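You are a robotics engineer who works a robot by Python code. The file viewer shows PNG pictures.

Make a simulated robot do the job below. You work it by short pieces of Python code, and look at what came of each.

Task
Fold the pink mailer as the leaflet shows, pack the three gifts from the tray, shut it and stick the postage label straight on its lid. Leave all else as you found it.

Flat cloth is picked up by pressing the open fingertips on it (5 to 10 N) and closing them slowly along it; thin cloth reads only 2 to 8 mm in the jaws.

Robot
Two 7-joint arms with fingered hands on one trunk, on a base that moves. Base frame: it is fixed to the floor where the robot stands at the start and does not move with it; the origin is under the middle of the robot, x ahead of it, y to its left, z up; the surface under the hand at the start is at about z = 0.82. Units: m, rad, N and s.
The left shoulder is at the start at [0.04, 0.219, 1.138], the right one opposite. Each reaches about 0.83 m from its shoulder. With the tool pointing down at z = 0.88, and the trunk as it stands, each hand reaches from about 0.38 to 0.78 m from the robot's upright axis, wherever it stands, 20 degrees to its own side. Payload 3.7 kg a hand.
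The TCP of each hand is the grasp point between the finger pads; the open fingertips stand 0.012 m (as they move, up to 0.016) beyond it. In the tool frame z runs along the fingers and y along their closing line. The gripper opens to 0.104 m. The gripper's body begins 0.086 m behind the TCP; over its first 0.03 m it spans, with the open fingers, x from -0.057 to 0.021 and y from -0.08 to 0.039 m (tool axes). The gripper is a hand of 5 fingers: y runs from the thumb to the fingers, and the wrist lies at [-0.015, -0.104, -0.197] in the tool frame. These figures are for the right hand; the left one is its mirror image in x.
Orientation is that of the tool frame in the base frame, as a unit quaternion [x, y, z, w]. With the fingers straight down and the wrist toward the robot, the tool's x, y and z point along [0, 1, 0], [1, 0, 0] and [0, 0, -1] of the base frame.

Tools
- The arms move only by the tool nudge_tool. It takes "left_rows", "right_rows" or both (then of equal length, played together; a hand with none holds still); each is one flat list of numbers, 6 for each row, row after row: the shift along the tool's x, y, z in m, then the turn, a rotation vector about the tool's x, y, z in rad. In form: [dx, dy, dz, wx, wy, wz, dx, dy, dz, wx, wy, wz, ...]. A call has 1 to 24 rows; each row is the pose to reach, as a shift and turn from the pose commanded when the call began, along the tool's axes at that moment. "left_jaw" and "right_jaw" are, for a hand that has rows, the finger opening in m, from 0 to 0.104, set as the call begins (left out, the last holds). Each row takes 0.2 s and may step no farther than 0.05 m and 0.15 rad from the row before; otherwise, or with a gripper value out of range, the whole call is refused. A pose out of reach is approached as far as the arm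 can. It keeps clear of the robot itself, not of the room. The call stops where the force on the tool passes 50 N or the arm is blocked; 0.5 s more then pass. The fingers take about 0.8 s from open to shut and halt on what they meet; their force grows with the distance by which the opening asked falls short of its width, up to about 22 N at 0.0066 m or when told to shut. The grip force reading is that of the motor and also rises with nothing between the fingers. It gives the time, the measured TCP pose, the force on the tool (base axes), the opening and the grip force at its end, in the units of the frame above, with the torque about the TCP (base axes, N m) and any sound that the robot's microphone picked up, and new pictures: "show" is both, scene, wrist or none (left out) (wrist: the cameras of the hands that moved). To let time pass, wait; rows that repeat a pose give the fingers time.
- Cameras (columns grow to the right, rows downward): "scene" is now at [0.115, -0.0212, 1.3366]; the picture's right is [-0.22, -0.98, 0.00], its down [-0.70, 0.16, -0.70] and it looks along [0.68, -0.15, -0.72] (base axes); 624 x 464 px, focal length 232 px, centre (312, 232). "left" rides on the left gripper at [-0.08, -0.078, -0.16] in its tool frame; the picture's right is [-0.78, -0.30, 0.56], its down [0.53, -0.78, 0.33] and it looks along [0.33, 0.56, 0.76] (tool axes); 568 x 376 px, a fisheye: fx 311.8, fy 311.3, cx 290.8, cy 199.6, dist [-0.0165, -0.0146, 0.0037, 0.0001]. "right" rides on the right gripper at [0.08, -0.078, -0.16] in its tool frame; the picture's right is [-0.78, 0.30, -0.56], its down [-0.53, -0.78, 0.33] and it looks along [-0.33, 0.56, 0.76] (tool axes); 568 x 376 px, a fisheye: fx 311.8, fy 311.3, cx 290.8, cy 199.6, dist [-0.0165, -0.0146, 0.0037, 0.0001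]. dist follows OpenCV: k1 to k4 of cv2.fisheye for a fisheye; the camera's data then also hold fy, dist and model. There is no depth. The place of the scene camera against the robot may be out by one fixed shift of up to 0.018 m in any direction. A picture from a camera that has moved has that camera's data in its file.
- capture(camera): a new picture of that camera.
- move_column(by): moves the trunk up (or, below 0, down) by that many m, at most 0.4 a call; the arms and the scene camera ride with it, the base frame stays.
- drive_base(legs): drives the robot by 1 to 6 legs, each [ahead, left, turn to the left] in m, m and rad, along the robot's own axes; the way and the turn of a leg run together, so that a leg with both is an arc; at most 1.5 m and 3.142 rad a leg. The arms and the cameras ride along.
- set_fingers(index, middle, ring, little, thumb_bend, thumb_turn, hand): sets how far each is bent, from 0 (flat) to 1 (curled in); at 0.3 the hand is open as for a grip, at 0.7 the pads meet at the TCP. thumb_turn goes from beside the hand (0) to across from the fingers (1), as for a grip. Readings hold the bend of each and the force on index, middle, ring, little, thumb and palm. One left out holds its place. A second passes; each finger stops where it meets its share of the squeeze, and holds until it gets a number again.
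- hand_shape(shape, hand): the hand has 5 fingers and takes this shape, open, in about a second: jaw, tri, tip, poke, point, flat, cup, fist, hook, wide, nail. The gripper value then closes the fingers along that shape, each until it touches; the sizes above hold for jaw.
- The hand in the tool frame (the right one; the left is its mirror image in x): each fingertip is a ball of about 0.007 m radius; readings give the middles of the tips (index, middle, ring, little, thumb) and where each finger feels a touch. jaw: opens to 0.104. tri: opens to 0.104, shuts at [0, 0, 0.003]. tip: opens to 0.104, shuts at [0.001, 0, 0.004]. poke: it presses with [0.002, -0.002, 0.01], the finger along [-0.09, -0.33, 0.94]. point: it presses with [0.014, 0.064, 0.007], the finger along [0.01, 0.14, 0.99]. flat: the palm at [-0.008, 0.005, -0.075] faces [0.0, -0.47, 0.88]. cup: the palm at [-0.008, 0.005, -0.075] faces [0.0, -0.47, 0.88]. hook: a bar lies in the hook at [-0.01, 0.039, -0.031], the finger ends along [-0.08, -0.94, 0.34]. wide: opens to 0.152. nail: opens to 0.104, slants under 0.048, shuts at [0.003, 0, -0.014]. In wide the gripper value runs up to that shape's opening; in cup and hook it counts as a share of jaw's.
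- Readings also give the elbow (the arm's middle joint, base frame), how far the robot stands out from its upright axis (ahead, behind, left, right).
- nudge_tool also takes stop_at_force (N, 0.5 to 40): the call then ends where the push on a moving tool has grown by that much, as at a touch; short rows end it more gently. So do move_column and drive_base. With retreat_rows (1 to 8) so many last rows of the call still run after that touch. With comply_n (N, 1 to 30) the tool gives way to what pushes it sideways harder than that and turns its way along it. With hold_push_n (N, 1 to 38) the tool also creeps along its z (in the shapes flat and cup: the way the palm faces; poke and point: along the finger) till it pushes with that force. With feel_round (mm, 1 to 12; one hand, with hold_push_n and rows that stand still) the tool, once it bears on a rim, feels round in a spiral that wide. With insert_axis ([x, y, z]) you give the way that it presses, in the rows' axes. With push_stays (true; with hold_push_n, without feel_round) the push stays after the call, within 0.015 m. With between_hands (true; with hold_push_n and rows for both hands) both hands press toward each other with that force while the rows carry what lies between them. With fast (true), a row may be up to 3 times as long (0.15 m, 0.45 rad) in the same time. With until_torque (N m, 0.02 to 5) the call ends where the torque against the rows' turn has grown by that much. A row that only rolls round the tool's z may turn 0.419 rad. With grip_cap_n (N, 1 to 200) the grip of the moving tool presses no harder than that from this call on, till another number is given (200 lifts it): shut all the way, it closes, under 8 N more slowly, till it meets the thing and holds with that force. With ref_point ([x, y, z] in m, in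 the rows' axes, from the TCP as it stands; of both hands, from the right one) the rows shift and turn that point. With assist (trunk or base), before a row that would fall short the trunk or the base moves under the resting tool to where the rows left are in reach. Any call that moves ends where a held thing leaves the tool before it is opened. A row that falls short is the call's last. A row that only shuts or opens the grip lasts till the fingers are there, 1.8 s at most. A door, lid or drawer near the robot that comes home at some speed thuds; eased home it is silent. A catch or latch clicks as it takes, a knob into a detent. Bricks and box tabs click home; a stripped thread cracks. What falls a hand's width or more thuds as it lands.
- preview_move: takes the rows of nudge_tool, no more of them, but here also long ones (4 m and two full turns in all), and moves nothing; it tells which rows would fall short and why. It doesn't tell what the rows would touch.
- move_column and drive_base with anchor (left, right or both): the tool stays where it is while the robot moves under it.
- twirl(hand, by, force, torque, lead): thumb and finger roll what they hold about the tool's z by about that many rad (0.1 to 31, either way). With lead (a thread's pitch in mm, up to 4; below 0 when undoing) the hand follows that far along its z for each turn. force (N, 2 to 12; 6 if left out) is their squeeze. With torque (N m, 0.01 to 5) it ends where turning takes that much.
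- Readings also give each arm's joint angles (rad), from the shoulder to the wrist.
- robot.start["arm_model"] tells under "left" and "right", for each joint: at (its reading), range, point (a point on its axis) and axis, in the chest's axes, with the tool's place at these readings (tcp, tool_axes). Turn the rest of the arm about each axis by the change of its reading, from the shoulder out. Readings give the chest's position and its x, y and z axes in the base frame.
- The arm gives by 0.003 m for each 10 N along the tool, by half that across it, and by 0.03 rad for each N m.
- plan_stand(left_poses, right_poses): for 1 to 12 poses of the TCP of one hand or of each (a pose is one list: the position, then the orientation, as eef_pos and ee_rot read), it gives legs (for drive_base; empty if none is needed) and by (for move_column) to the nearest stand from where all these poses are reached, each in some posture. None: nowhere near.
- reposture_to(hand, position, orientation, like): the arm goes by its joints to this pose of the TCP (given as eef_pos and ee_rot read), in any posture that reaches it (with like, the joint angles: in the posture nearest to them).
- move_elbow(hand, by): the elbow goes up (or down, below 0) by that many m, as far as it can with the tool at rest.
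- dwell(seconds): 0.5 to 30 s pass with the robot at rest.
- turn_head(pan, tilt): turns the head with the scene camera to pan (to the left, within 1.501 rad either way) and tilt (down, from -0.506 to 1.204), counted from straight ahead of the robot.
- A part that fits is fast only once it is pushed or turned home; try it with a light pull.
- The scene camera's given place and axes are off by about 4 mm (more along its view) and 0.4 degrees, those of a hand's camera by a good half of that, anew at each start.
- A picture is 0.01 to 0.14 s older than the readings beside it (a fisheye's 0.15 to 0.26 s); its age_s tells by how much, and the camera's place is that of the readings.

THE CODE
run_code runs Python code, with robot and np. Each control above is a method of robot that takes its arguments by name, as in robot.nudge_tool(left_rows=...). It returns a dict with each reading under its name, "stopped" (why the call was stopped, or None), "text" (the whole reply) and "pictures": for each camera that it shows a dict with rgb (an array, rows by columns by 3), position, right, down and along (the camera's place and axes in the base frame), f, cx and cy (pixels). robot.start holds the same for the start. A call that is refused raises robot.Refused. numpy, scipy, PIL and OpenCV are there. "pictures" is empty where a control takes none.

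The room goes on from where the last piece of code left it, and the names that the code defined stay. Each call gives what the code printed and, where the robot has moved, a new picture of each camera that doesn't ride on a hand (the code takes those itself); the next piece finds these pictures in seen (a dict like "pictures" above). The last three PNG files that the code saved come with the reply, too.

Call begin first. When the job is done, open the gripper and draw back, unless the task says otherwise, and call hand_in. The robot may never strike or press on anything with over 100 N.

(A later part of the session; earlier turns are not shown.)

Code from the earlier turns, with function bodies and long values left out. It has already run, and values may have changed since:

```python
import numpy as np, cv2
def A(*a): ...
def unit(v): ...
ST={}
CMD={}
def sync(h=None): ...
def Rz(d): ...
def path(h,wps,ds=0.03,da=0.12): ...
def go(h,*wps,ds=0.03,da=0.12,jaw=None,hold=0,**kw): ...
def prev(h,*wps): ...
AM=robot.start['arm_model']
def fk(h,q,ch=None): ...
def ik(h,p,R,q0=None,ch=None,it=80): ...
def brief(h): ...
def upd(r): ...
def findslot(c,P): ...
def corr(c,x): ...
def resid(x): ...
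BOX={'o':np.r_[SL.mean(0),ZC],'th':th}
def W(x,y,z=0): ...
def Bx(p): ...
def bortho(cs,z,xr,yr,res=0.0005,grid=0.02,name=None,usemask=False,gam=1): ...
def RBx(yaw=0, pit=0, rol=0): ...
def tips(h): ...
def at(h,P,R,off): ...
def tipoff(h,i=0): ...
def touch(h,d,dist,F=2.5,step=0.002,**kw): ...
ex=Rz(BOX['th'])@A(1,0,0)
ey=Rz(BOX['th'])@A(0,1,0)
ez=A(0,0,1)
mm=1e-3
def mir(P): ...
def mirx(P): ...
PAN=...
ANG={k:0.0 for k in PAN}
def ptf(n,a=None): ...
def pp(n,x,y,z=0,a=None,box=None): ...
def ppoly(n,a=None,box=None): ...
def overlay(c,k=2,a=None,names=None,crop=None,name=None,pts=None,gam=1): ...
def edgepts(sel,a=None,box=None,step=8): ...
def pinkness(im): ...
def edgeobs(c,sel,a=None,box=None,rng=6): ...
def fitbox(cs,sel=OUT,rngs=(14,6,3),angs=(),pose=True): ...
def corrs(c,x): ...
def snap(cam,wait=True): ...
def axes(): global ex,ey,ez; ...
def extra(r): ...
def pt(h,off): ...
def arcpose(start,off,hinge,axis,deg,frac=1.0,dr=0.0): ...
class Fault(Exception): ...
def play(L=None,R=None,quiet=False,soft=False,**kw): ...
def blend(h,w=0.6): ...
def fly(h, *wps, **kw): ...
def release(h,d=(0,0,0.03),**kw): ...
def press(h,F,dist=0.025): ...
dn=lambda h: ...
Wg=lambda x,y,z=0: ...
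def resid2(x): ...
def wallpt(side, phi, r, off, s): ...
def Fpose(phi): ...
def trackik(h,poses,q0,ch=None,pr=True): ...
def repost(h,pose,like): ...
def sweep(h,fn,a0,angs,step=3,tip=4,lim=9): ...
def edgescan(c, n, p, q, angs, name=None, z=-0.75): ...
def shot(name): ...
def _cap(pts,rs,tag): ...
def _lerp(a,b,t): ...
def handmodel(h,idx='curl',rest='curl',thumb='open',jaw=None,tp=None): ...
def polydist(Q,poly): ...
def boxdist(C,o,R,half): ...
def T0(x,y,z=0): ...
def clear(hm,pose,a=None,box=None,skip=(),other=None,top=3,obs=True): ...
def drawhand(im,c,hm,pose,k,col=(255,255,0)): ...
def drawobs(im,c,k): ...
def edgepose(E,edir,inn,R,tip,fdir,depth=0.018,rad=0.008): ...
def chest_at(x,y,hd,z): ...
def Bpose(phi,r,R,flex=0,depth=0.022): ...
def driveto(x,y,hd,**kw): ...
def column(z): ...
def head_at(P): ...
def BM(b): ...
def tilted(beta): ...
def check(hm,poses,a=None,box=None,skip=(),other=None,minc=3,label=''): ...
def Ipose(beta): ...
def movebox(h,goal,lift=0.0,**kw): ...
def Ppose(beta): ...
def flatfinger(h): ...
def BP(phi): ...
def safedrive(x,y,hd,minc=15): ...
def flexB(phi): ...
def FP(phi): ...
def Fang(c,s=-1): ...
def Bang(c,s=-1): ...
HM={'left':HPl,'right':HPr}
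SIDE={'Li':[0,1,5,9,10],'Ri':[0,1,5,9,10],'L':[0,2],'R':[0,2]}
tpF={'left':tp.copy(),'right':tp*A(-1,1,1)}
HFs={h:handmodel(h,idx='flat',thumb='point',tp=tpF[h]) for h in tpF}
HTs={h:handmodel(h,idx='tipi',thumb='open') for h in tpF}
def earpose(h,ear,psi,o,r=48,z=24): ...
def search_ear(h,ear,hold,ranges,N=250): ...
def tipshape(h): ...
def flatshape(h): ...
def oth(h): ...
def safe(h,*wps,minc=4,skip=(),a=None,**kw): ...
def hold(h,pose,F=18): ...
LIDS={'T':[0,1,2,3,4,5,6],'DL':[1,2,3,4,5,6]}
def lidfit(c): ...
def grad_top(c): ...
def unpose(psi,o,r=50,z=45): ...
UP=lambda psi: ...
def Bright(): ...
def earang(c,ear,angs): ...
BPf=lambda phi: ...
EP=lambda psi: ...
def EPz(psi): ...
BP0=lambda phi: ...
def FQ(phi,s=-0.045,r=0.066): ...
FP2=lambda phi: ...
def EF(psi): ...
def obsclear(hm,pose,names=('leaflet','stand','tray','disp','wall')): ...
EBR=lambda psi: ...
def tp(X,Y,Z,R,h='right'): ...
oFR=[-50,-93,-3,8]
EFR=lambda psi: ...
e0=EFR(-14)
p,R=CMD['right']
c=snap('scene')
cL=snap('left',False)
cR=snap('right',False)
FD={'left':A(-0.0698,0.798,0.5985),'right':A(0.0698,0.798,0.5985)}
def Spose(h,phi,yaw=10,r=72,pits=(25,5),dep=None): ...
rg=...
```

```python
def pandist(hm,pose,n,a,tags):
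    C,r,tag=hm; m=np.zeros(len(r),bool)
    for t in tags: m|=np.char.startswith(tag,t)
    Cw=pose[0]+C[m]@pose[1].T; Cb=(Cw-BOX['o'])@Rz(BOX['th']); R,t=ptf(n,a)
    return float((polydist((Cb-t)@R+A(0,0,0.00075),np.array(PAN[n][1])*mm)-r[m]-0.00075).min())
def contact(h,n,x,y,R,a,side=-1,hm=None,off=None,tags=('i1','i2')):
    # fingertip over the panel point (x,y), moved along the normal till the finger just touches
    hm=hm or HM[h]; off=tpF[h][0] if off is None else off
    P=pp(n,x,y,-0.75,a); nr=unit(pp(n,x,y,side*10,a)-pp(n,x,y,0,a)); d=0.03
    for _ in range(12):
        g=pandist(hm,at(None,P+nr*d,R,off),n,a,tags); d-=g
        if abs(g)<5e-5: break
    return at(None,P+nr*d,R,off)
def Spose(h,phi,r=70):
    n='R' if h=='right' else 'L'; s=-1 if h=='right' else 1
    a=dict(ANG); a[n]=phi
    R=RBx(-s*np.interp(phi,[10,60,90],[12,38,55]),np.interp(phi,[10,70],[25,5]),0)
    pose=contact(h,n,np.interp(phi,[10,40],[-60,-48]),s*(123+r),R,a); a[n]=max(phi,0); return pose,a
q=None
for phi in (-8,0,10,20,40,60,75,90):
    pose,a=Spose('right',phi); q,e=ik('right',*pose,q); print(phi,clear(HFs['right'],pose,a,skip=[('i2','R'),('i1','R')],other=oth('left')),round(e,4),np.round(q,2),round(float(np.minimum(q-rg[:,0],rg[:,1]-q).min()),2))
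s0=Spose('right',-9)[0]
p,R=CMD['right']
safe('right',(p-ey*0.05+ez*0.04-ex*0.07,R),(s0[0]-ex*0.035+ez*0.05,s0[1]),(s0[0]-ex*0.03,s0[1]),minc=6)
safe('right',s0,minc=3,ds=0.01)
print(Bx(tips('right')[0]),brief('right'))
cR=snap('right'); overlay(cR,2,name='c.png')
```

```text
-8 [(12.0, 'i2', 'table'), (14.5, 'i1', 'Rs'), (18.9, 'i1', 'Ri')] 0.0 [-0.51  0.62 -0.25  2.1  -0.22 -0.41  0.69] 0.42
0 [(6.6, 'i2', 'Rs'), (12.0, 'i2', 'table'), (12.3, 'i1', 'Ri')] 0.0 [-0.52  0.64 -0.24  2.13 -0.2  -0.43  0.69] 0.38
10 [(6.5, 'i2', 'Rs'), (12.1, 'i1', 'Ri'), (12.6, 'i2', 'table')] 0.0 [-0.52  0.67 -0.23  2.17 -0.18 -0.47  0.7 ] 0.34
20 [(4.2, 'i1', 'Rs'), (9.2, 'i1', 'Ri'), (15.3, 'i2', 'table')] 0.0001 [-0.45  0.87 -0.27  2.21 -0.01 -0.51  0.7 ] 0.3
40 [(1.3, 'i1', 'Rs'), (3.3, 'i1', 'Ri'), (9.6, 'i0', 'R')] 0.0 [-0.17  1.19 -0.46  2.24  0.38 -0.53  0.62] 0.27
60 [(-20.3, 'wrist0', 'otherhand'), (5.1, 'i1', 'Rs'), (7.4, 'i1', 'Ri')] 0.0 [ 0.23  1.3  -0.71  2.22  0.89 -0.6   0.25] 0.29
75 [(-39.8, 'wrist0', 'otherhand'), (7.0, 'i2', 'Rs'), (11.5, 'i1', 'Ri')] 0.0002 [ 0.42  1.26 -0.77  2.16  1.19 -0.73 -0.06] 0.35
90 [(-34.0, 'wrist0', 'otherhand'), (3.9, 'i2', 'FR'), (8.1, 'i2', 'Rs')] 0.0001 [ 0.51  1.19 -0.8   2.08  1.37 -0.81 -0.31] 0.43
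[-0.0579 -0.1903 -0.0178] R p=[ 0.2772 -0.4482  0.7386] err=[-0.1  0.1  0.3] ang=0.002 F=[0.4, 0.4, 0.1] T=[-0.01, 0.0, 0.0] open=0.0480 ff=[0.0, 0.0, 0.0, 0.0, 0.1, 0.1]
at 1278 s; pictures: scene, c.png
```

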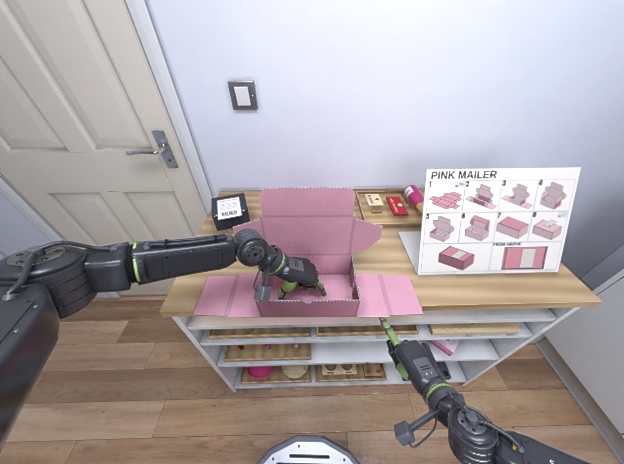

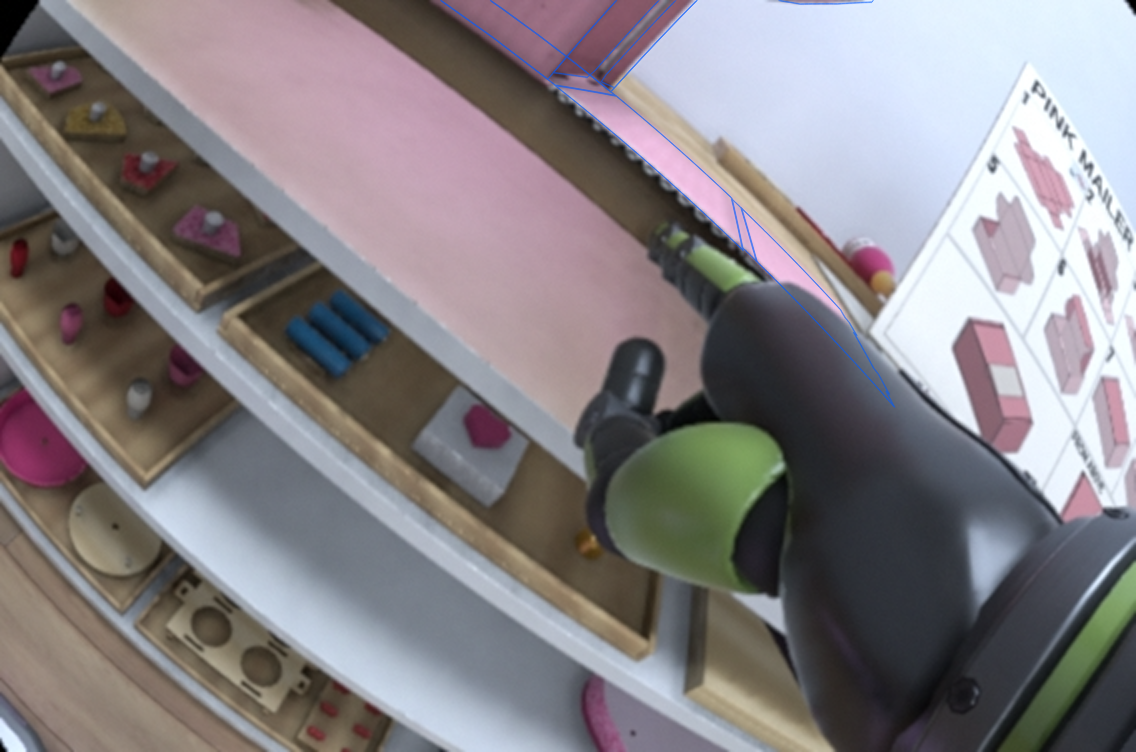

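```python
for phi in (60,75,90):
    pose,a=Spose('right',phi); print(phi,clear(HFs['right'],pose,a,skip=[('i2','R'),('i1','R')],other=oth('right')),obsclear(HFs['right'],pose))
SP=lambda phi: Spose('right',phi)[0]
sweep('right',SP,-9,[5,15,28,42,60],step=3,tip=0,lim=7)
ANG['R']=60
c=snap('scene'); cL=snap('left',False); cR=snap('right',False)
overlay(c,2,name='a.png',crop=(150,130,480,400)); overlay(cL,2,name='b.png'); overlay(cR,2,name='c.png')
```

```text
60 [(5.1, 'i1', 'Rs'), (7.4, 'i1', 'Ri'), (16.2, 'i0', 'R')] (157.2, 'leaflet')
75 [(7.0, 'i2', 'Rs'), (11.5, 'i1', 'Ri'), (21.7, 'i2', 'FR')] (155.7, 'leaflet')
90 [(3.9, 'i2', 'FR'), (8.1, 'i2', 'Rs'), (14.0, 'i2', 'Ri')] (154.6, 'leaflet')
5 F [-0.53 -0.05 -0.95] |F| 1.09 ff [0.6, 0.0, 0.0, 0.1, 0.1, 0.1] tip [-0.0587 -0.194  -0.0041] other [10.0, 0.0, 0.0, 0.1, 8.1, 0.0]
15 F [-0.33 -0.27 -1.85] |F| 1.9 ff [1.6, 0.0, 0.0, 0.1, 0.0, 0.0] tip [-0.0531 -0.2018  0.0144] other [10.2, 0.1, 0.0, 0.1, 7.8, 0.0]
28 F [-0.29 -1.22 -1.22] |F| 1.75 ff [1.4, 0.0, 0.0, 0.0, 0.0, 0.0] tip [-0.0504 -0.1942  0.0259] other [10.4, 0.0, 0.0, 0.0, 7.4, 0.0]
42 F [ 0.03 -0.85 -0.97] |F| 1.29 ff [1.2, 0.1, 0.0, 0.1, 0.0, 0.0] tip [-0.0455 -0.1821  0.0396] other [10.6, 0.0, 0.0, 0.0, 7.6, 0.0]
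60 F [ 0.36 -1.4  -0.39] |F| 1.49 ff [1.1, 0.1, 0.1, 0.0, 0.1, 0.1] tip [-0.0465 -0.1687  0.052 ] other [10.6, 0.1, 0.0, 0.0, 7.6, 0.0]
at 1293 s; pictures: scene, a.png, b.png, c.png
```

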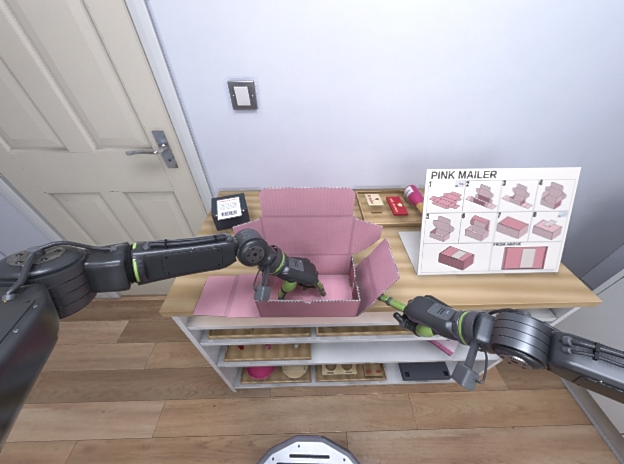

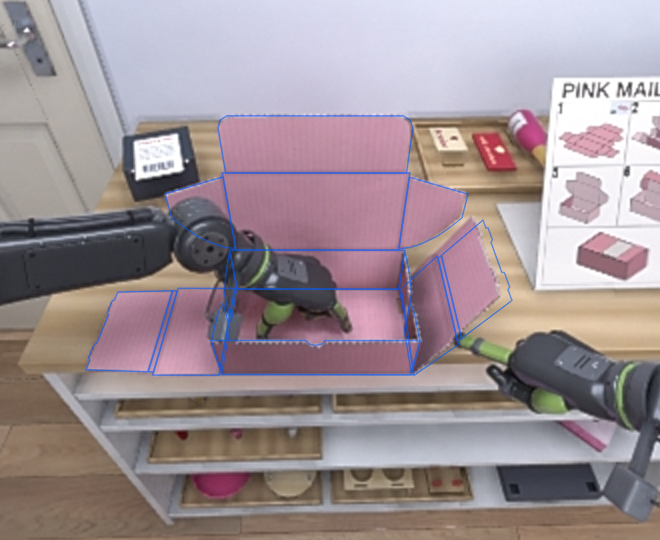

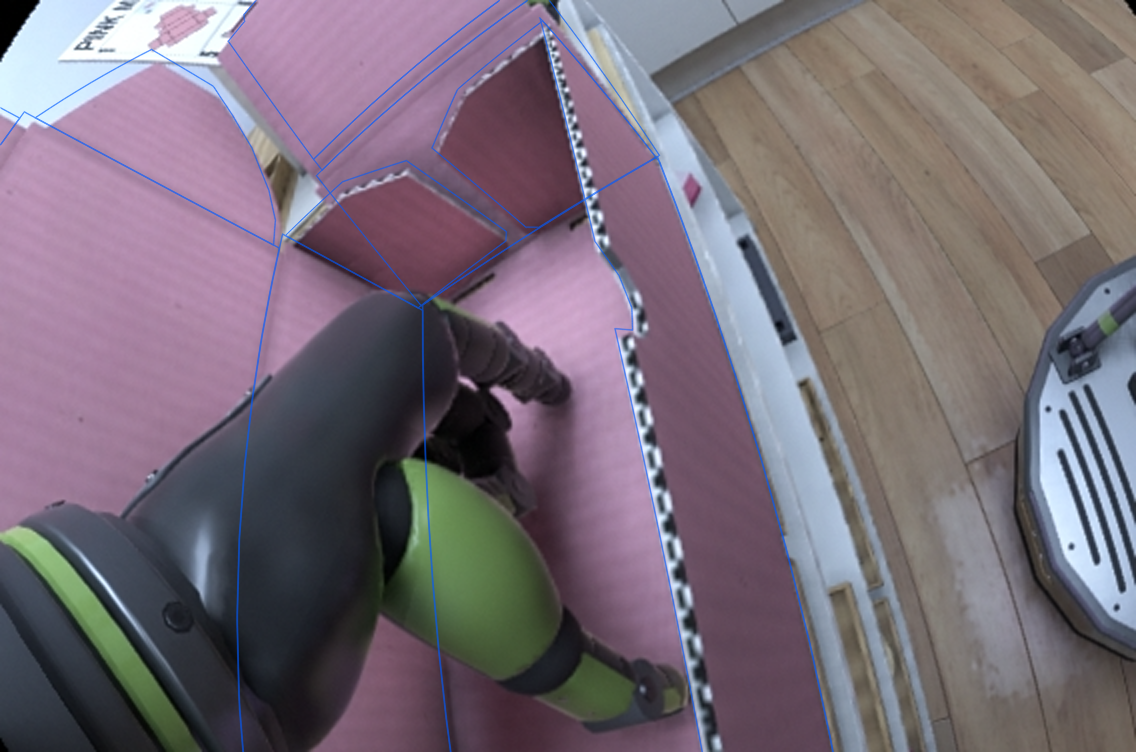

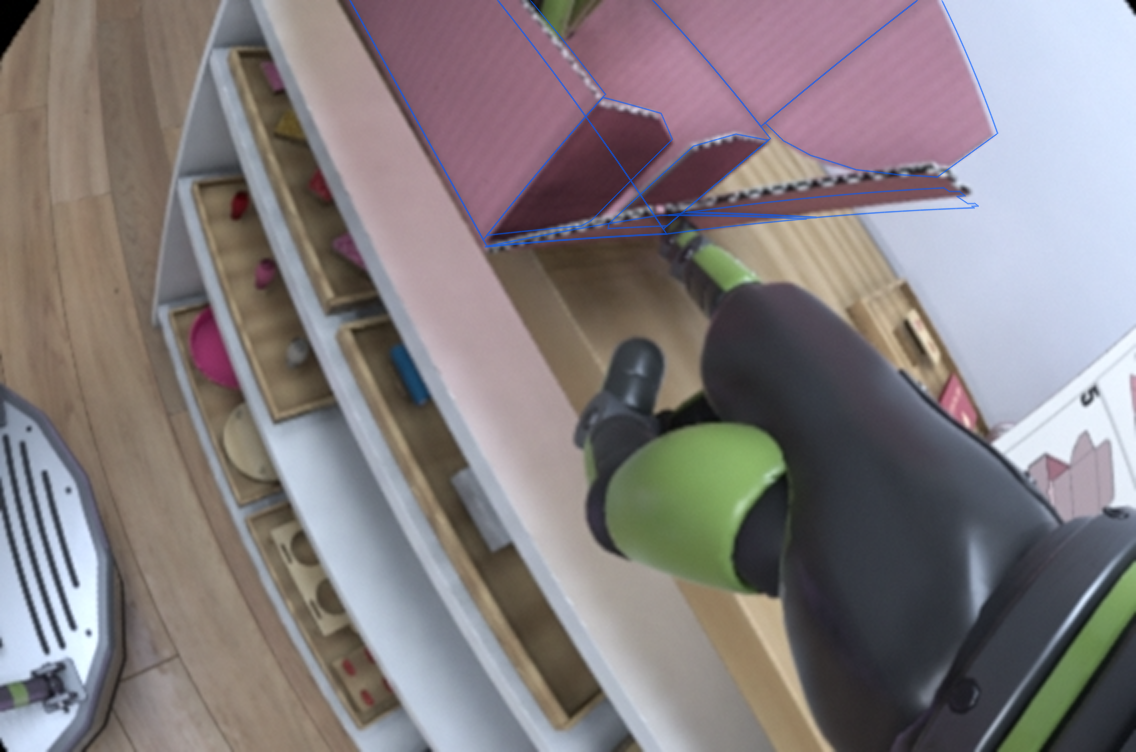

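```python
sweep('right',SP,60,[72,82,87,90],step=2,tip=0,lim=6)
ANG['R']=90
c=snap('scene'); cL=snap('left',False); cR=snap('right',False)
print(edgescan(cR,'R',(-68,-135),(-68,-190),np.arange(75,100,0.25)))
overlay(c,3,name='a.png',crop=(200,160,440,340)); overlay(cL,2,name='b.png'); overlay(cR,2,name='c.png')
```

```text
72 F [ 0.16 -0.91 -0.35] |F| 0.99 ff [0.9, 0.0, 0.0, 0.1, 0.0, 0.1] tip [-0.0423 -0.1546  0.0674] other [10.7, 0.0, 0.0, 0.0, 7.7, 0.1]
82 F [ 0.3  -0.99 -0.09] |F| 1.03 ff [0.9, 0.0, 0.0, 0.1, 0.0, 0.1] tip [-0.0487 -0.1466  0.063 ] other [10.7, 0.1, 0.0, 0.0, 7.7, 0.1]
87 F [-0.19 -1.16  0.1 ] |F| 1.18 ff [0.8, 0.0, 0.1, 0.1, 0.0, 0.1] tip [-0.0486 -0.1372  0.0655] other [10.8, 0.1, 0.0, 0.0, 7.6, 0.0]
90 F [ 0.34 -2.66  0.38] |F| 2.71 ff [2.8, 0.0, 0.1, 0.0, 0.0, 0.1] tip [-0.0495 -0.134   0.0652] other [10.6, 0.1, 0.1, 0.0, 7.8, 0.0]
(89.2, 19.9)
at 1305 s; pictures: scene, a.png, b.png, c.png
```

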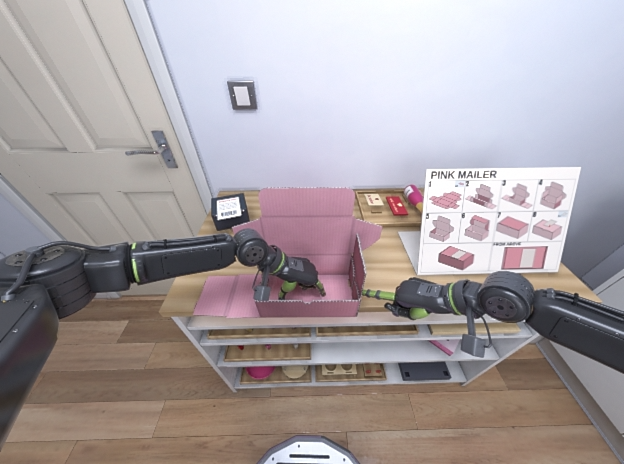

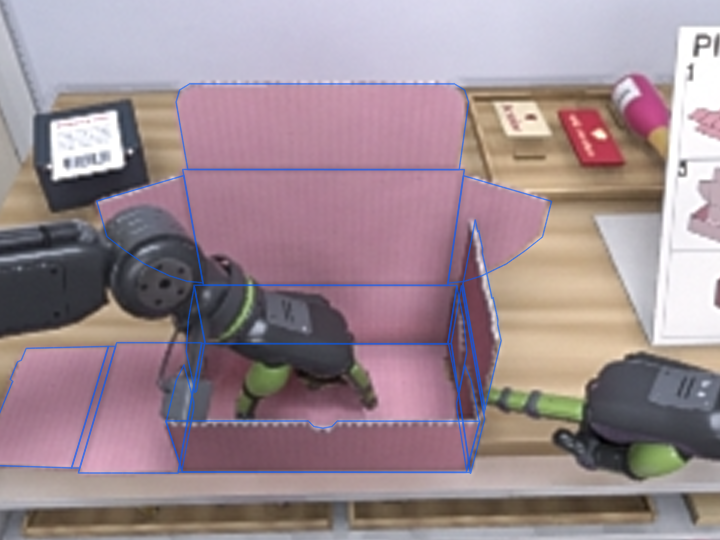

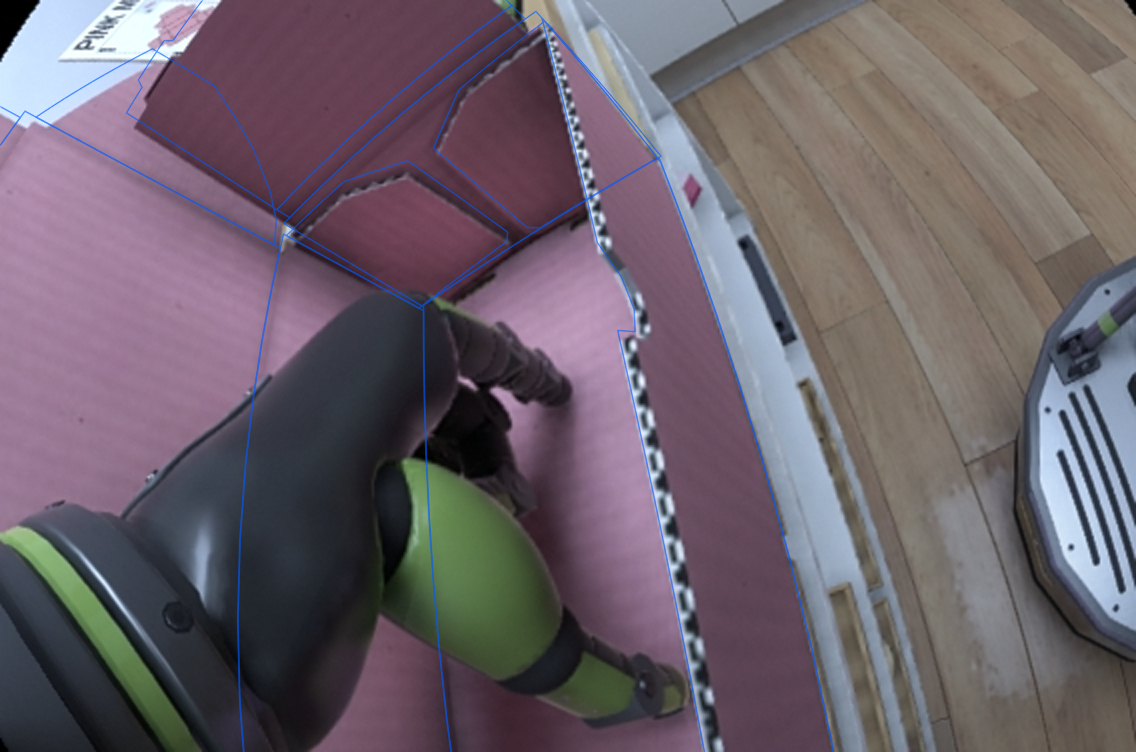

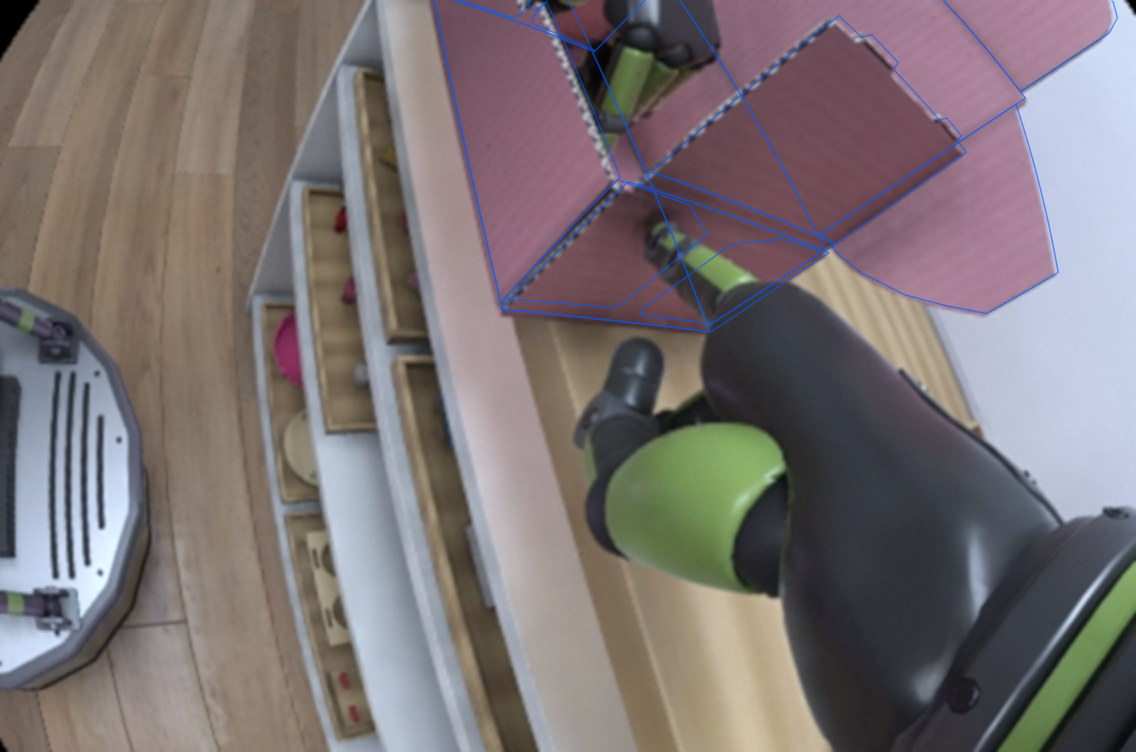

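```python
sweep('right',SP,90,[55],step=4,tip=0,lim=6)
cR=snap('right'); v=edgescan(cR,'R',(-68,-135),(-68,-190),np.arange(45,90,0.25)); print(v); ANG['R']=v[0]
p,R=CMD['right']
safe('right',(p-ex*0.05-ey*0.02,R),(W(-0.16,-0.26,0.16),RBx(60)),minc=0)
release('left',(0,0,0.035))
p,R=CMD['left']
safe('left',(p+ez*0.10-ex*0.01,R),(W(-0.09,0.26,0.16),RBx(-65)),minc=3)
tipshape('right'); flatshape('left')
c=snap('scene'); cL=snap('left',False); cR=snap('right',False)
SL={'Li':[0,1,5,9,10],'L':[0,2]}
fitbox([c,cL,cR],sel={**SL,**LIDS},angs=('B',),rngs=(8,4,3)); axes()
holdR=(W(-0.012,-0.040,0.009),RBx(80))
print(clear(HTs['right'],holdR,top=6), ik('right',*holdR))
overlay(c,2,name='a.png');overlay(cL,2,name='b.png'); overlay(cR,2,name='c.png')
```

```text
55 F [ 0.42 -0.45 -0.26] |F| 0.67 ff [0.1, 0.0, 0.0, 0.0, 0.0, 0.0] tip [-0.0443 -0.1709  0.0518] other [10.2, 0.1, 0.0, 0.0, 8.2, 0.0]
(63.3, 23.2)
left [-0.0115  0.0962 -0.0243] [-0.0105  0.0365 -0.0344]
box [ 0.4012 -0.225   0.822 ] 0.39 {'B': np.float64(87.5)} n [56, 17, 17] med res 0.41
[(-1.2, 't3', 'base'), (0.8, 't3', 'table'), (12.4, 't3', 'FR'), (17.6, 't3', 'R'), (27.6, 't3', 'BR'), (29.3, 't0', 'F')] (array([ 0.8683,  0.4875, -1.0249,  1.5857,  1.2948, -1.1617, -0.5713]), np.float64(1.5118437716321372e-06))
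at 1329 s; pictures: scene, a.png, b.png, c.png
```

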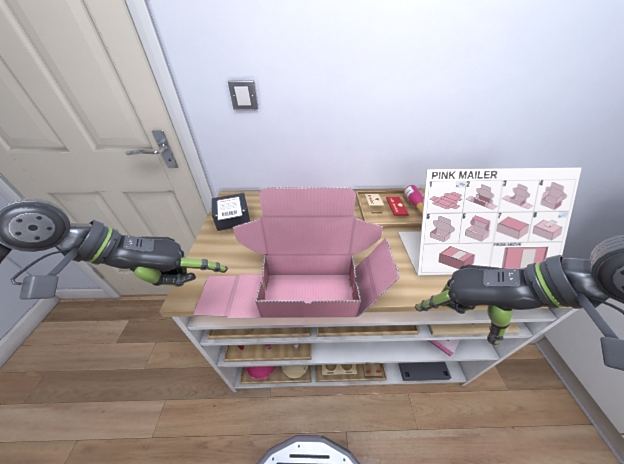

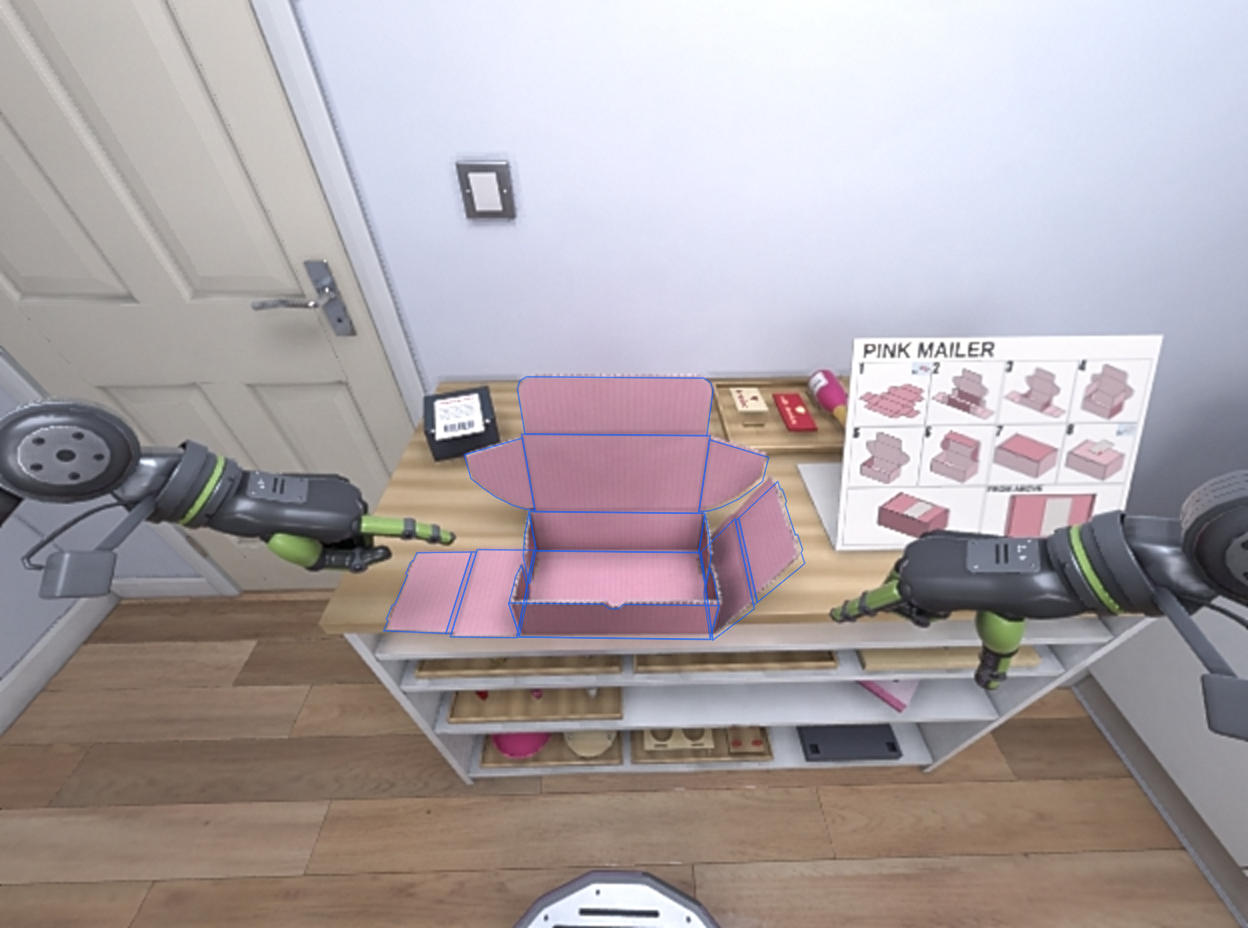

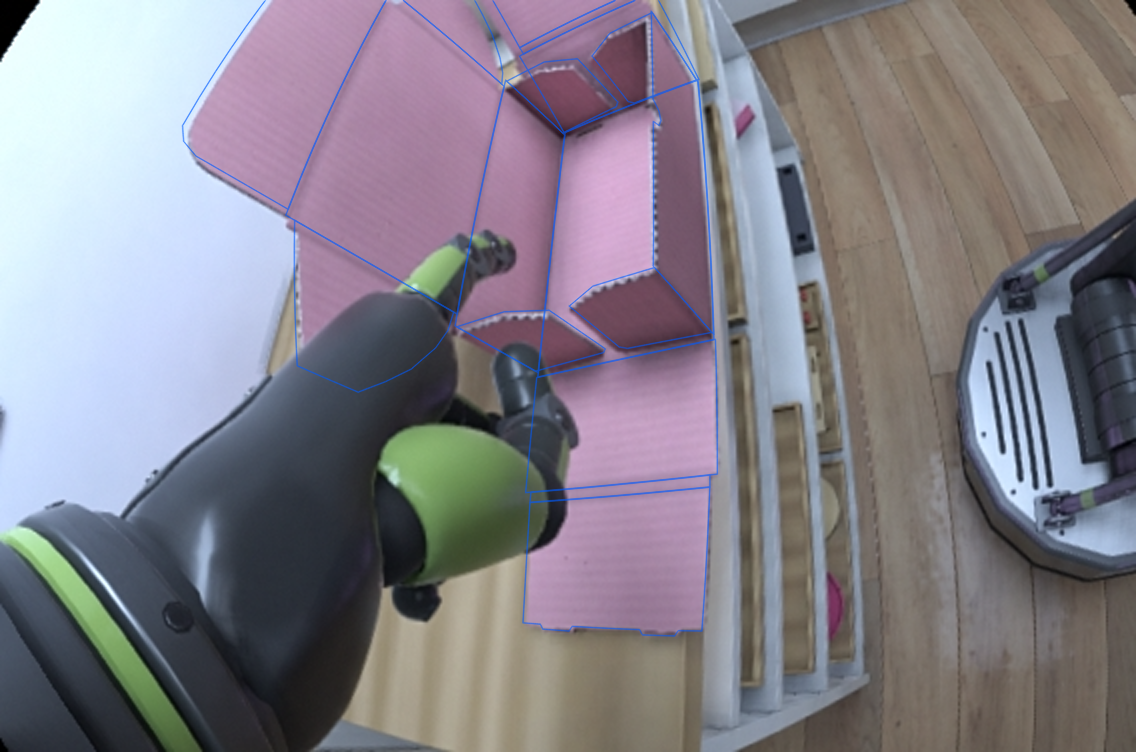

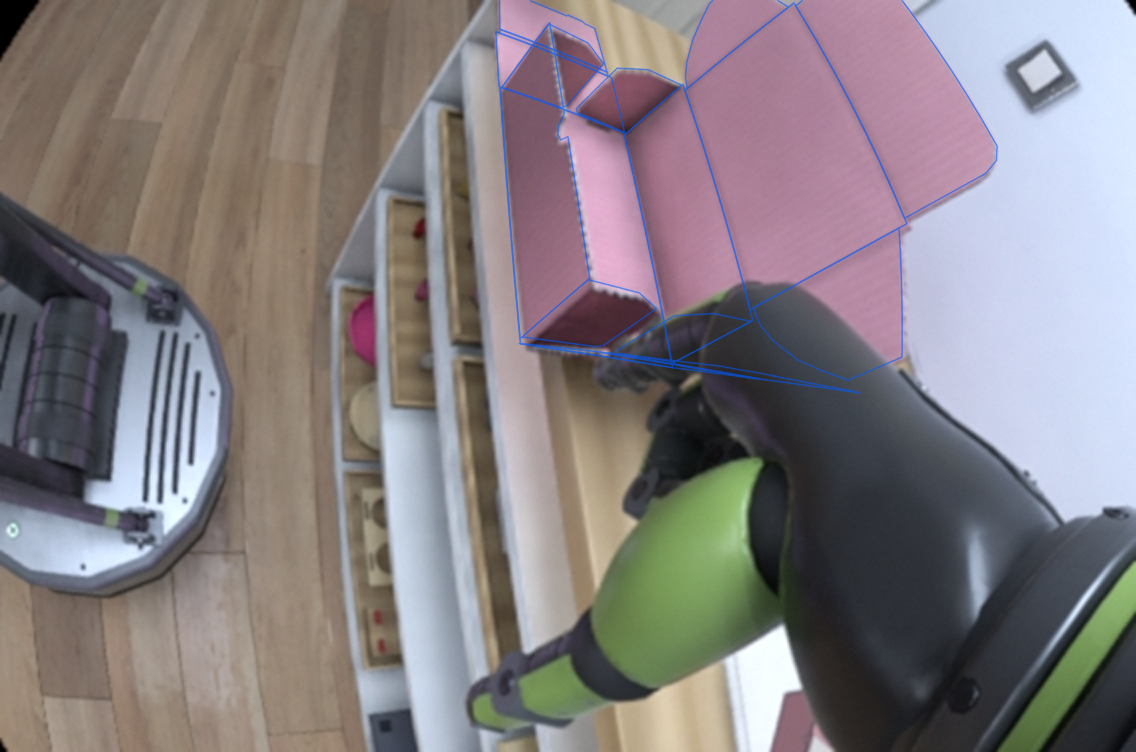

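```python
fitbox([c,cL,cR],sel={**SIDE,**LIDS},angs=('B','R'),rngs=(6,4,3)); axes()
holdR=(W(-0.012,-0.040,0.009),RBx(80))
safe('right',(W(-0.13,-0.20,0.17),RBx(70)),(W(-0.09,-0.03,0.15),RBx(80)),minc=10)
hold('right',holdR,20)
print('table edge',Bx(T0(-0.225,0.2)))
SPL=lambda phi: Spose('left',phi)[0]
for phi in (-9,10,40,90):
    pose,a=Spose('left',phi); print(phi,clear(HFs['left'],pose,a,skip=[('i2','L'),('i1','L')],other=oth('left')))
s0=SPL(-9)
safe('left',(W(-0.17,0.24,0.10),RBx(-35,10)),(s0[0]-ex*0.035+ez*0.05,s0[1]),(s0[0]-ex*0.03,s0[1]),minc=6)
safe('left',s0,minc=3,ds=0.01)
print(Bx(tips('left')[0]),brief('left'))
cL=snap('left'); overlay(cL,2,name='c.png')
```

```text
box [ 0.4055 -0.2259  0.822 ] 1.34 {'B': np.float64(88.3), 'R': np.float64(65.7)} n [93, 22, 17] med res 0.3
R p=[ 0.3954 -0.2646  0.832 ] err=[ 0.7  0.7 11.7] ang=0.003 F=[0.5, 0.3, 1.0] T=[-0.01, -0.02, -0.01] open=0.0906 ff=[0.6, 0.0, 0.1, 0.0, 0.6, 0.0]
  >> ['right: [[-0.0002, 0.0587, 0.009], -, -, -, [0.0, -0.0597, 0.009]]', 'stopped in row 10 (right hand): FORCEhe tool got']
R p=[ 0.3962 -0.2639  0.8306] err=[ 0.8  0.7 -1.4] ang=0.015 F=[-1.0, -1.7, 20.2] T=[0.04, 0.04, 0.06] open=0.0885 ff=[11.1, 0.1, 0.0, 0.0, 9.7, 0.1] meanF=[-1.2, -0.86, 17.14]
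  >> ['right: [[0.0023, 0.0615, 0.0083], -, -, -, [0.0027, -0.067, 0.0065]]']
table edge [-0.0473  0.2004 -0.002 ]
-9 [(4.6, 'i2', 'table'), (15.7, 'i1', 'Ls'), (20.0, 'i1', 'Li')]
10 [(5.4, 'i2', 'table'), (6.6, 'i2', 'Ls'), (12.3, 'i1', 'Li')]
40 [(1.2, 'i1', 'Ls'), (3.2, 'i1', 'Li'), (9.6, 'i0', 'L')]
90 [(3.9, 'i2', 'FL'), (8.1, 'i2', 'Ls'), (13.9, 'i2', 'Li')]
Traceback (most recent call last):
  File "code113", line 10, in <module>
    safe('left',(W(-0.17,0.24,0.10),RBx(-35,10)),(s0[0]-ex*0.035+ez*0.05,s0[1]),(s0[0]-ex*0.03,s0[1]),minc=6)
    ~~~~^^^^^^^^^^^^^^^^^^^^^^^^^^^^^^^^^^^^^^^^^^^^^^^^^^^^^^^^^^^^^^^^^^^^^^^^^^^^^^^^^^^^^^^^^^^^^^^^^^^^^
  File "code73", line 11, in safe
    if 'every row' not in r['text']: raise Fault(r['text'].split('\n')[0])
                                     ^^^^^^^^^^^^^^^^^^^^^^^^^^^^^^^^^^^^^
Fault: left hand would fall short: row 1, 2 (row 1: joint 4 at its end (1 is at the shoulder); short by 0.015 m and 0.087 rad; another posture of the arm reaches the last pose; with assist the robot looks for a place from which the rows are in reach)
at 1341 s; pictures: scene
```

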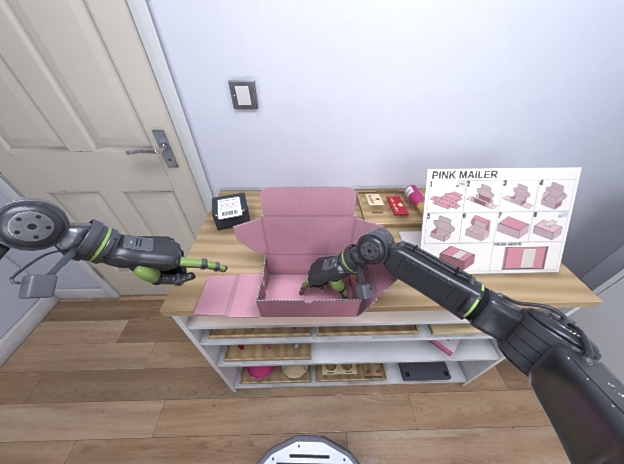

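```python
def Spose(h,phi,r=70):
    n='R' if h=='right' else 'L'; s=-1 if h=='right' else 1
    a=dict(ANG); a[n]=phi
    R=RBx(-s*np.interp(phi,[10,60,90],[12,38,55]),np.interp(phi,[10,70],[25,5]),0)
    pose=contact(h,n,np.interp(phi,[12,40],[-62,-48]),s*(123+r),R,a); a[n]=max(phi,0); return pose,a
s0=SPL(-9)
safe('left',(W(-0.14,0.30,0.05),RBx(-62,8)),(W(-0.17,0.27,-0.04),RBx(-40,20)),(s0[0]-ex*0.03,s0[1]),minc=6)
safe('left',s0,minc=3,ds=0.01)
print(Bx(tips('left')[0]),brief('left'))
cL=snap('left'); overlay(cL,2,name='c.png')
```

```text
L p=[0.2412 0.0496 0.8104] err=[12.   9.5 28.4] ang=0.147 F=[0.0, 0.8, 0.6] T=[-0.01, 0.0, 0.01] open=0.0448 ff=[0.0, 0.1, 0.0, 0.0, 0.0, 0.1]
  >> ["left hand out of reach, approached as far as the arm can: row 3 (row 3: the arm can't take that pose from this posture; short by 0.008 m and 0.035 rad)", 'right: [[0.0025, 0.0606, 0.0078], -, -, -, [0.0028, -0.0661, 0.0063]]']
Traceback (most recent call last):
  File "code114", line 7, in <module>
    safe('left',(W(-0.14,0.30,0.05),RBx(-62,8)),(W(-0.17,0.27,-0.04),RBx(-40,20)),(s0[0]-ex*0.03,s0[1]),minc=6)
    ~~~~^^^^^^^^^^^^^^^^^^^^^^^^^^^^^^^^^^^^^^^^^^^^^^^^^^^^^^^^^^^^^^^^^^^^^^^^^^^^^^^^^^^^^^^^^^^^^^^^^^^^^^^
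  File "code73", line 12, in safe
    return fly(h,*wps,**kw)
  File "code30", line 34, in fly
    r=go(h,w,**kw)
  File "code30", line 24, in play
    if r['bad'] and not soft: raise Fault('move fell short or stopped')
                              ^^^^^^^^^^^^^^^^^^^^^^^^^^^^^^^^^^^^^^^^^
Fault: move fell short or stopped
at 1346 s; pictures: scene
```

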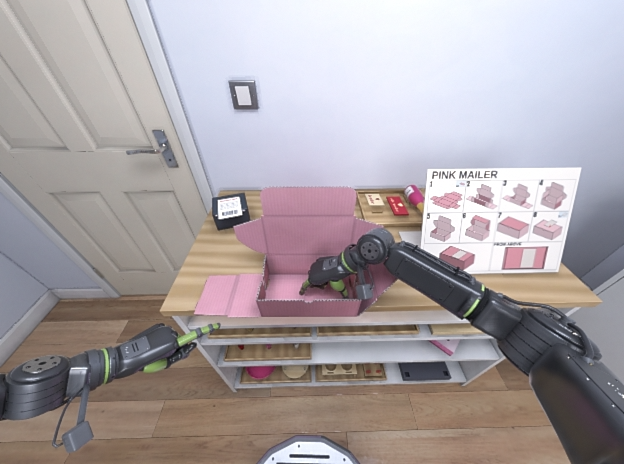

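```python
print(ST['left_joint angles'],ST['left_elbow'] if 'left_elbow' in ST else [k for k in ST]); print(AM['left']['range'])
qs=trackik('left',path('left',[(s0[0]-ex*0.03,s0[1]),s0,SPL(40),SPL(90)],ds=0.05,da=0.3),ST['left_joint angles'])
prev('left',(s0[0]-ex*0.03,s0[1]),s0,SPL(40),SPL(90));
print(ik('left',*s0,q0=[-0.5,0.62,-0.25,2.1,-0.22,-0.41,0.69]))
```

```text
[1.515, 1.616, -2.339, 2.152, 2.861, -0.065, -1.88] [-0.0365, 0.3029, 1.1617]
[[-1.15192, 2.96706], [-0.40143, 2.56563], [-2.56563, 2.56563], [0.03491, 2.51327], [-2.86234, 2.86234], [-2.00713, 2.00713], [-3.00197, 3.00197]]
[ 1.47  1.46 -2.53  2.2   2.08  0.42 -1.01] err 0.0002 margin 0.04 elbow [0.006  0.3028 1.1525]
[ 1.25  1.24 -2.51  2.21  2.19  0.91 -1.  ] err 0.0 margin 0.06 elbow [0.0657 0.2843 1.1214]
[ 1.02  1.01 -2.42  2.17  2.3   1.31 -0.95] err 0.0 margin 0.15 elbow [0.1067 0.2506 1.0679]
[ 1.08  1.   -2.39  2.13  2.36  1.24 -0.95] err 0.0 margin 0.18 elbow [0.1159 0.2481 1.0748]
[ 1.33  1.16 -2.46  2.23  2.46  0.93 -1.08] err 0.0 margin 0.1 elbow [0.0925 0.2741 1.1257]
[ 1.62  1.3  -2.53  2.28  2.72  0.6  -1.36] err 0.0 margin 0.04 elbow [0.0581 0.2912 1.1618]
[ 1.72  1.28 -2.53  2.19  2.82  0.3  -1.53] err 0.0266 margin 0.04 elbow [0.066  0.2888 1.1731]
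[ 1.82  1.14 -2.53  1.99  2.82 -0.08 -1.51] err 0.0529 margin 0.04 elbow [0.1026 0.2727 1.1925]
left hand would fall short: row 1, 2, 3, 4 (row 1: joint 3, 5 at its end (1 is at the shoulder); short by 0.092 m and 0.611 rad; another posture of the arm reaches the last pose; with assist the robot looks for a place from which the rows are in reach)
left fingertips at the last pose, as now bent (base frame): [[0.352, -0.094, 0.894], [0.307, 0.003, 0.918], [0.317, 0.014, 0.921], [0.325, 0.022, 0.926], [0.317, -0.046, 0.897]]
(array([-0.5695,  0.5692, -0.2088,  2.1262, -0.2667, -0.422 ,  0.6955]), np.float64(4.756689101436115e-06))
at 1349 s; pictures: scene
```

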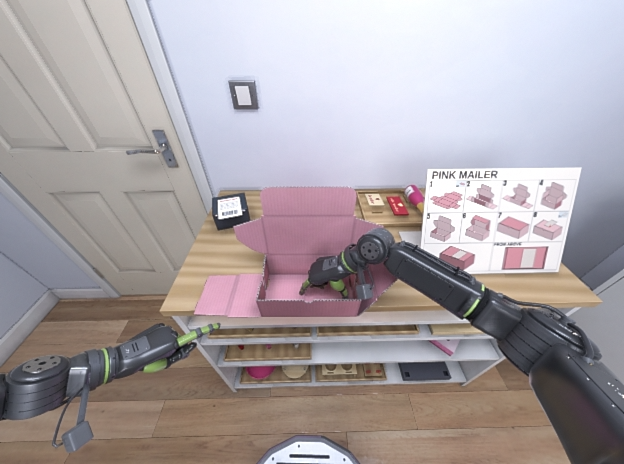

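```python
safe('left',(W(-0.14,0.30,0.06),RBx(-62,4)),minc=6)
print(ST['left_joint angles'])
r=upd(robot.move_elbow(hand='left',by=-0.16)); sync('left'); print(extra(r),ST['left_joint angles'],ST['left_elbow'],brief('right'))
prev('left',(W(-0.17,0.27,-0.04),RBx(-40,20)),(s0[0]-ex*0.03,s0[1]),s0,SPL(40),SPL(90));
```

```text
[1.211, 1.627, -1.592, 2.136, 1.915, -0.668, -0.841]
['left hand out of reach, approached as far as the arm can: row 1', 'right: [[0.0031, 0.0575, 0.0087], -, -, -, [0.0024, -0.0637, 0.0077]]'] [1.99, 1.649, -2.33, 2.138, 1.866, -0.724, -0.81] [-0.0389, 0.304, 1.1584] R p=[ 0.396  -0.2622  0.8315] err=[-0.2  1.7  0.9] ang=0.002 F=[-0.6, 0.3, 18.5] T=[-0.02, 0.12, 0.04] open=0.0871 ff=[9.6, 0.0, 0.1, 0.1, 10.0, 0.1]
left hand would fall short: row 1, 5 (row 1: joint 3 at its end (1 is at the shoulder); short by 0.029 m and 0.122 rad; another posture of the arm reaches the last pose; with assist the robot looks for a place from which the rows are in reach)
left fingertips at the last pose, as now bent (base frame): [[0.353, -0.094, 0.891], [0.308, 0.003, 0.915], [0.318, 0.014, 0.918], [0.326, 0.022, 0.923], [0.318, -0.046, 0.895]]
at 1356 s; pictures: scene
```

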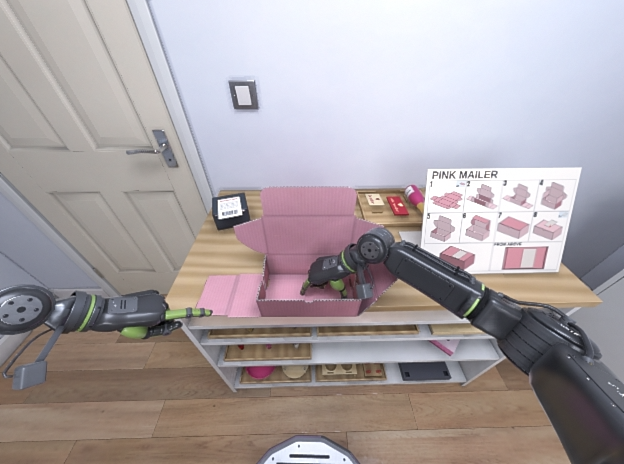

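```python
def jpath(h,q1,n=12):
    q0=np.array(ST[h+'_joint angles']); P=[fk(h,q0+(np.array(q1)-q0)*t)[:2] for t in np.linspace(0,1,n)]
    return P,min(clear(HM[h],p,other=oth(h),top=1)[0] for p in P),max(np.linalg.norm(p[0]-P[0][0]) for p in P)
tg=(W(-0.19,0.29,0.02),RBx(-45,12))
q1,e=ik('left',*tg,q0=[-0.2,1.1,-0.4,2.2,0.4,-0.5,0.6]); print(q1,e,fk('left',q1)[2][3])
P,w,d=jpath('left',q1); print(w,d); print(np.array([Bx(p[0]) for p in P]))
```

```text
[ 0.448   1.7628 -1.2918  2.3041 -0.1635 -0.0024  1.2358] 0.00013252587028603712 [-0.0514  0.3053  1.2125]
(44.0, 'i2', 'Li') 0.0681532401349519
[[-0.1416  0.3011  0.0637]
 [-0.1378  0.3181  0.0481]
 [-0.1339  0.3328  0.0371]
 [-0.1303  0.3443  0.03  ]
 [-0.1273  0.3519  0.0262]
 [-0.1258  0.3549  0.0249]
 [-0.1265  0.353   0.0251]
 [-0.1302  0.3464  0.0258]
 [-0.1377  0.3356  0.0262]
 [-0.1499  0.3216  0.0256]
 [-0.1673  0.3059  0.0235]
 [-0.1899  0.29    0.02  ]]
at 1356 s; pictures: none, as the robot has not moved
```

```python
def ikp(h,p,R,qp,ch=None,w=None):
    q,e=ik(h,p,R,qp,ch); qp=np.array(qp,float); w=np.ones(7) if w is None else np.array(w,float)
    for _ in range(60):
        pp_,RR,pts,ax=fk(h,q,ch); J=np.vstack([np.cross(ax,pp_-pts).T,0.3*ax.T]); n=np.linalg.svd(J)[2][-1]
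        s=np.clip(((qp-q)*w)@n/((n*w)@n),-0.1,0.1)
        if abs(s)<2e-3: break
        q,e=ik(h,p,R,q+n*s,ch)
    return q,e
for tg in [(W(-0.17,0.26,0.0),RBx(-35,12)),(W(-0.17,0.23,-0.06),RBx(-20,22))]:
    q1,e=ikp('left',*tg,[-0.4,0.7,-0.3,2.2,0.1,-0.6,0.6]); print(q1,e,fk('left',q1)[2][3])
    P,w,d=jpath('left',q1); print(w,d); print(np.array([Bx(p[0]) for p in P]).T)
```

```text
[-0.8968  1.3169  0.1771  2.3503  0.5263 -0.3825  0.4735] 0.00012039259461845789 [-0.0852  0.2981  1.1096]
(39.9, 'i2', 'L') 0.09089516973691351
[[-0.1416 -0.1419 -0.1411 -0.1401 -0.1399 -0.1409 -0.1432 -0.1465 -0.1507 -0.1558 -0.1621 -0.17  ]
 [ 0.3011  0.3059  0.3038  0.2956  0.283   0.2683  0.254   0.2429  0.2369  0.2377  0.2456  0.2599]
 [ 0.0637  0.0532  0.0433  0.0338  0.0248  0.0168  0.0102  0.0053  0.0021  0.0002 -0.0005  0.    ]]
[-0.7126  0.7489 -0.1168  2.248  -0.0179 -0.3866  0.5541] 4.634958367127761e-05 [-0.1756  0.2043  0.9825]
(5.2, 'i2', 'F') 0.1973414938848503
[[-0.1416 -0.135  -0.1268 -0.1205 -0.1179 -0.1192 -0.1226 -0.1259 -0.1288 -0.1335 -0.1453 -0.17  ]
 [ 0.3011  0.3033  0.2898  0.2627  0.2265  0.1875  0.1531  0.1302  0.1245  0.1394  0.1753  0.23  ]
 [ 0.0637  0.0477  0.0318  0.0158  0.0013 -0.0097 -0.0162 -0.0197 -0.0235 -0.0311 -0.0441 -0.06  ]]
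at 1356 s; pictures: none, as the robot has not moved
```

```python
tg=(W(-0.17,0.26,0.0),RBx(-35,12))
q1,e=ikp('left',*tg,[-0.4,0.7,-0.3,2.2,0.1,-0.6,0.6])
repost('left',tg,q1); print(brief('right'))
prev('left',(s0[0]-ex*0.03,s0[1]),s0,SPL(40),SPL(90))
safe('left',(s0[0]-ex*0.03,s0[1]),minc=6)
safe('left',s0,minc=3,ds=0.01)
print(Bx(tips('left')[0]),brief('left'),ST['left_joint angles'])
cL=snap('left'); overlay(cL,2,name='c.png')
```

```text
['right: [[0.003, 0.0579, 0.0089], -, -, -, [0.0052, -0.0642, 0.0075]]'] [-0.922, 1.304, 0.206, 2.354, 0.559, -0.38, 0.436] [0.2293 0.0298 0.8213]
R p=[ 0.3958 -0.2618  0.8316] err=[-0.4  2.1  1. ] ang=0.005 F=[0.8, 1.2, 18.7] T=[0.22, 0.03, 0.01] open=0.0862 ff=[10.8, 0.0, 0.0, 0.0, 7.0, 0.0]
every row is in reach
left fingertips at the last pose, as now bent (base frame): [[0.355, -0.095, 0.893], [0.309, 0.003, 0.917], [0.32, 0.013, 0.921], [0.328, 0.021, 0.926], [0.319, -0.047, 0.897]]
[-0.0622  0.1903 -0.0223] L p=[ 0.2654 -0.0115  0.7371] err=[-0.1 -0.1 -0.4] ang=0.000 F=[-0.6, -0.6, 0.2] T=[0.02, 0.0, 0.0] open=0.0448 ff=[0.0, 0.0, 0.0, 0.1, 0.0, 0.0] [-0.595, 0.454, -0.119, 2.129, -0.03, -0.4, 0.375]
at 1369 s; pictures: scene, c.png
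```

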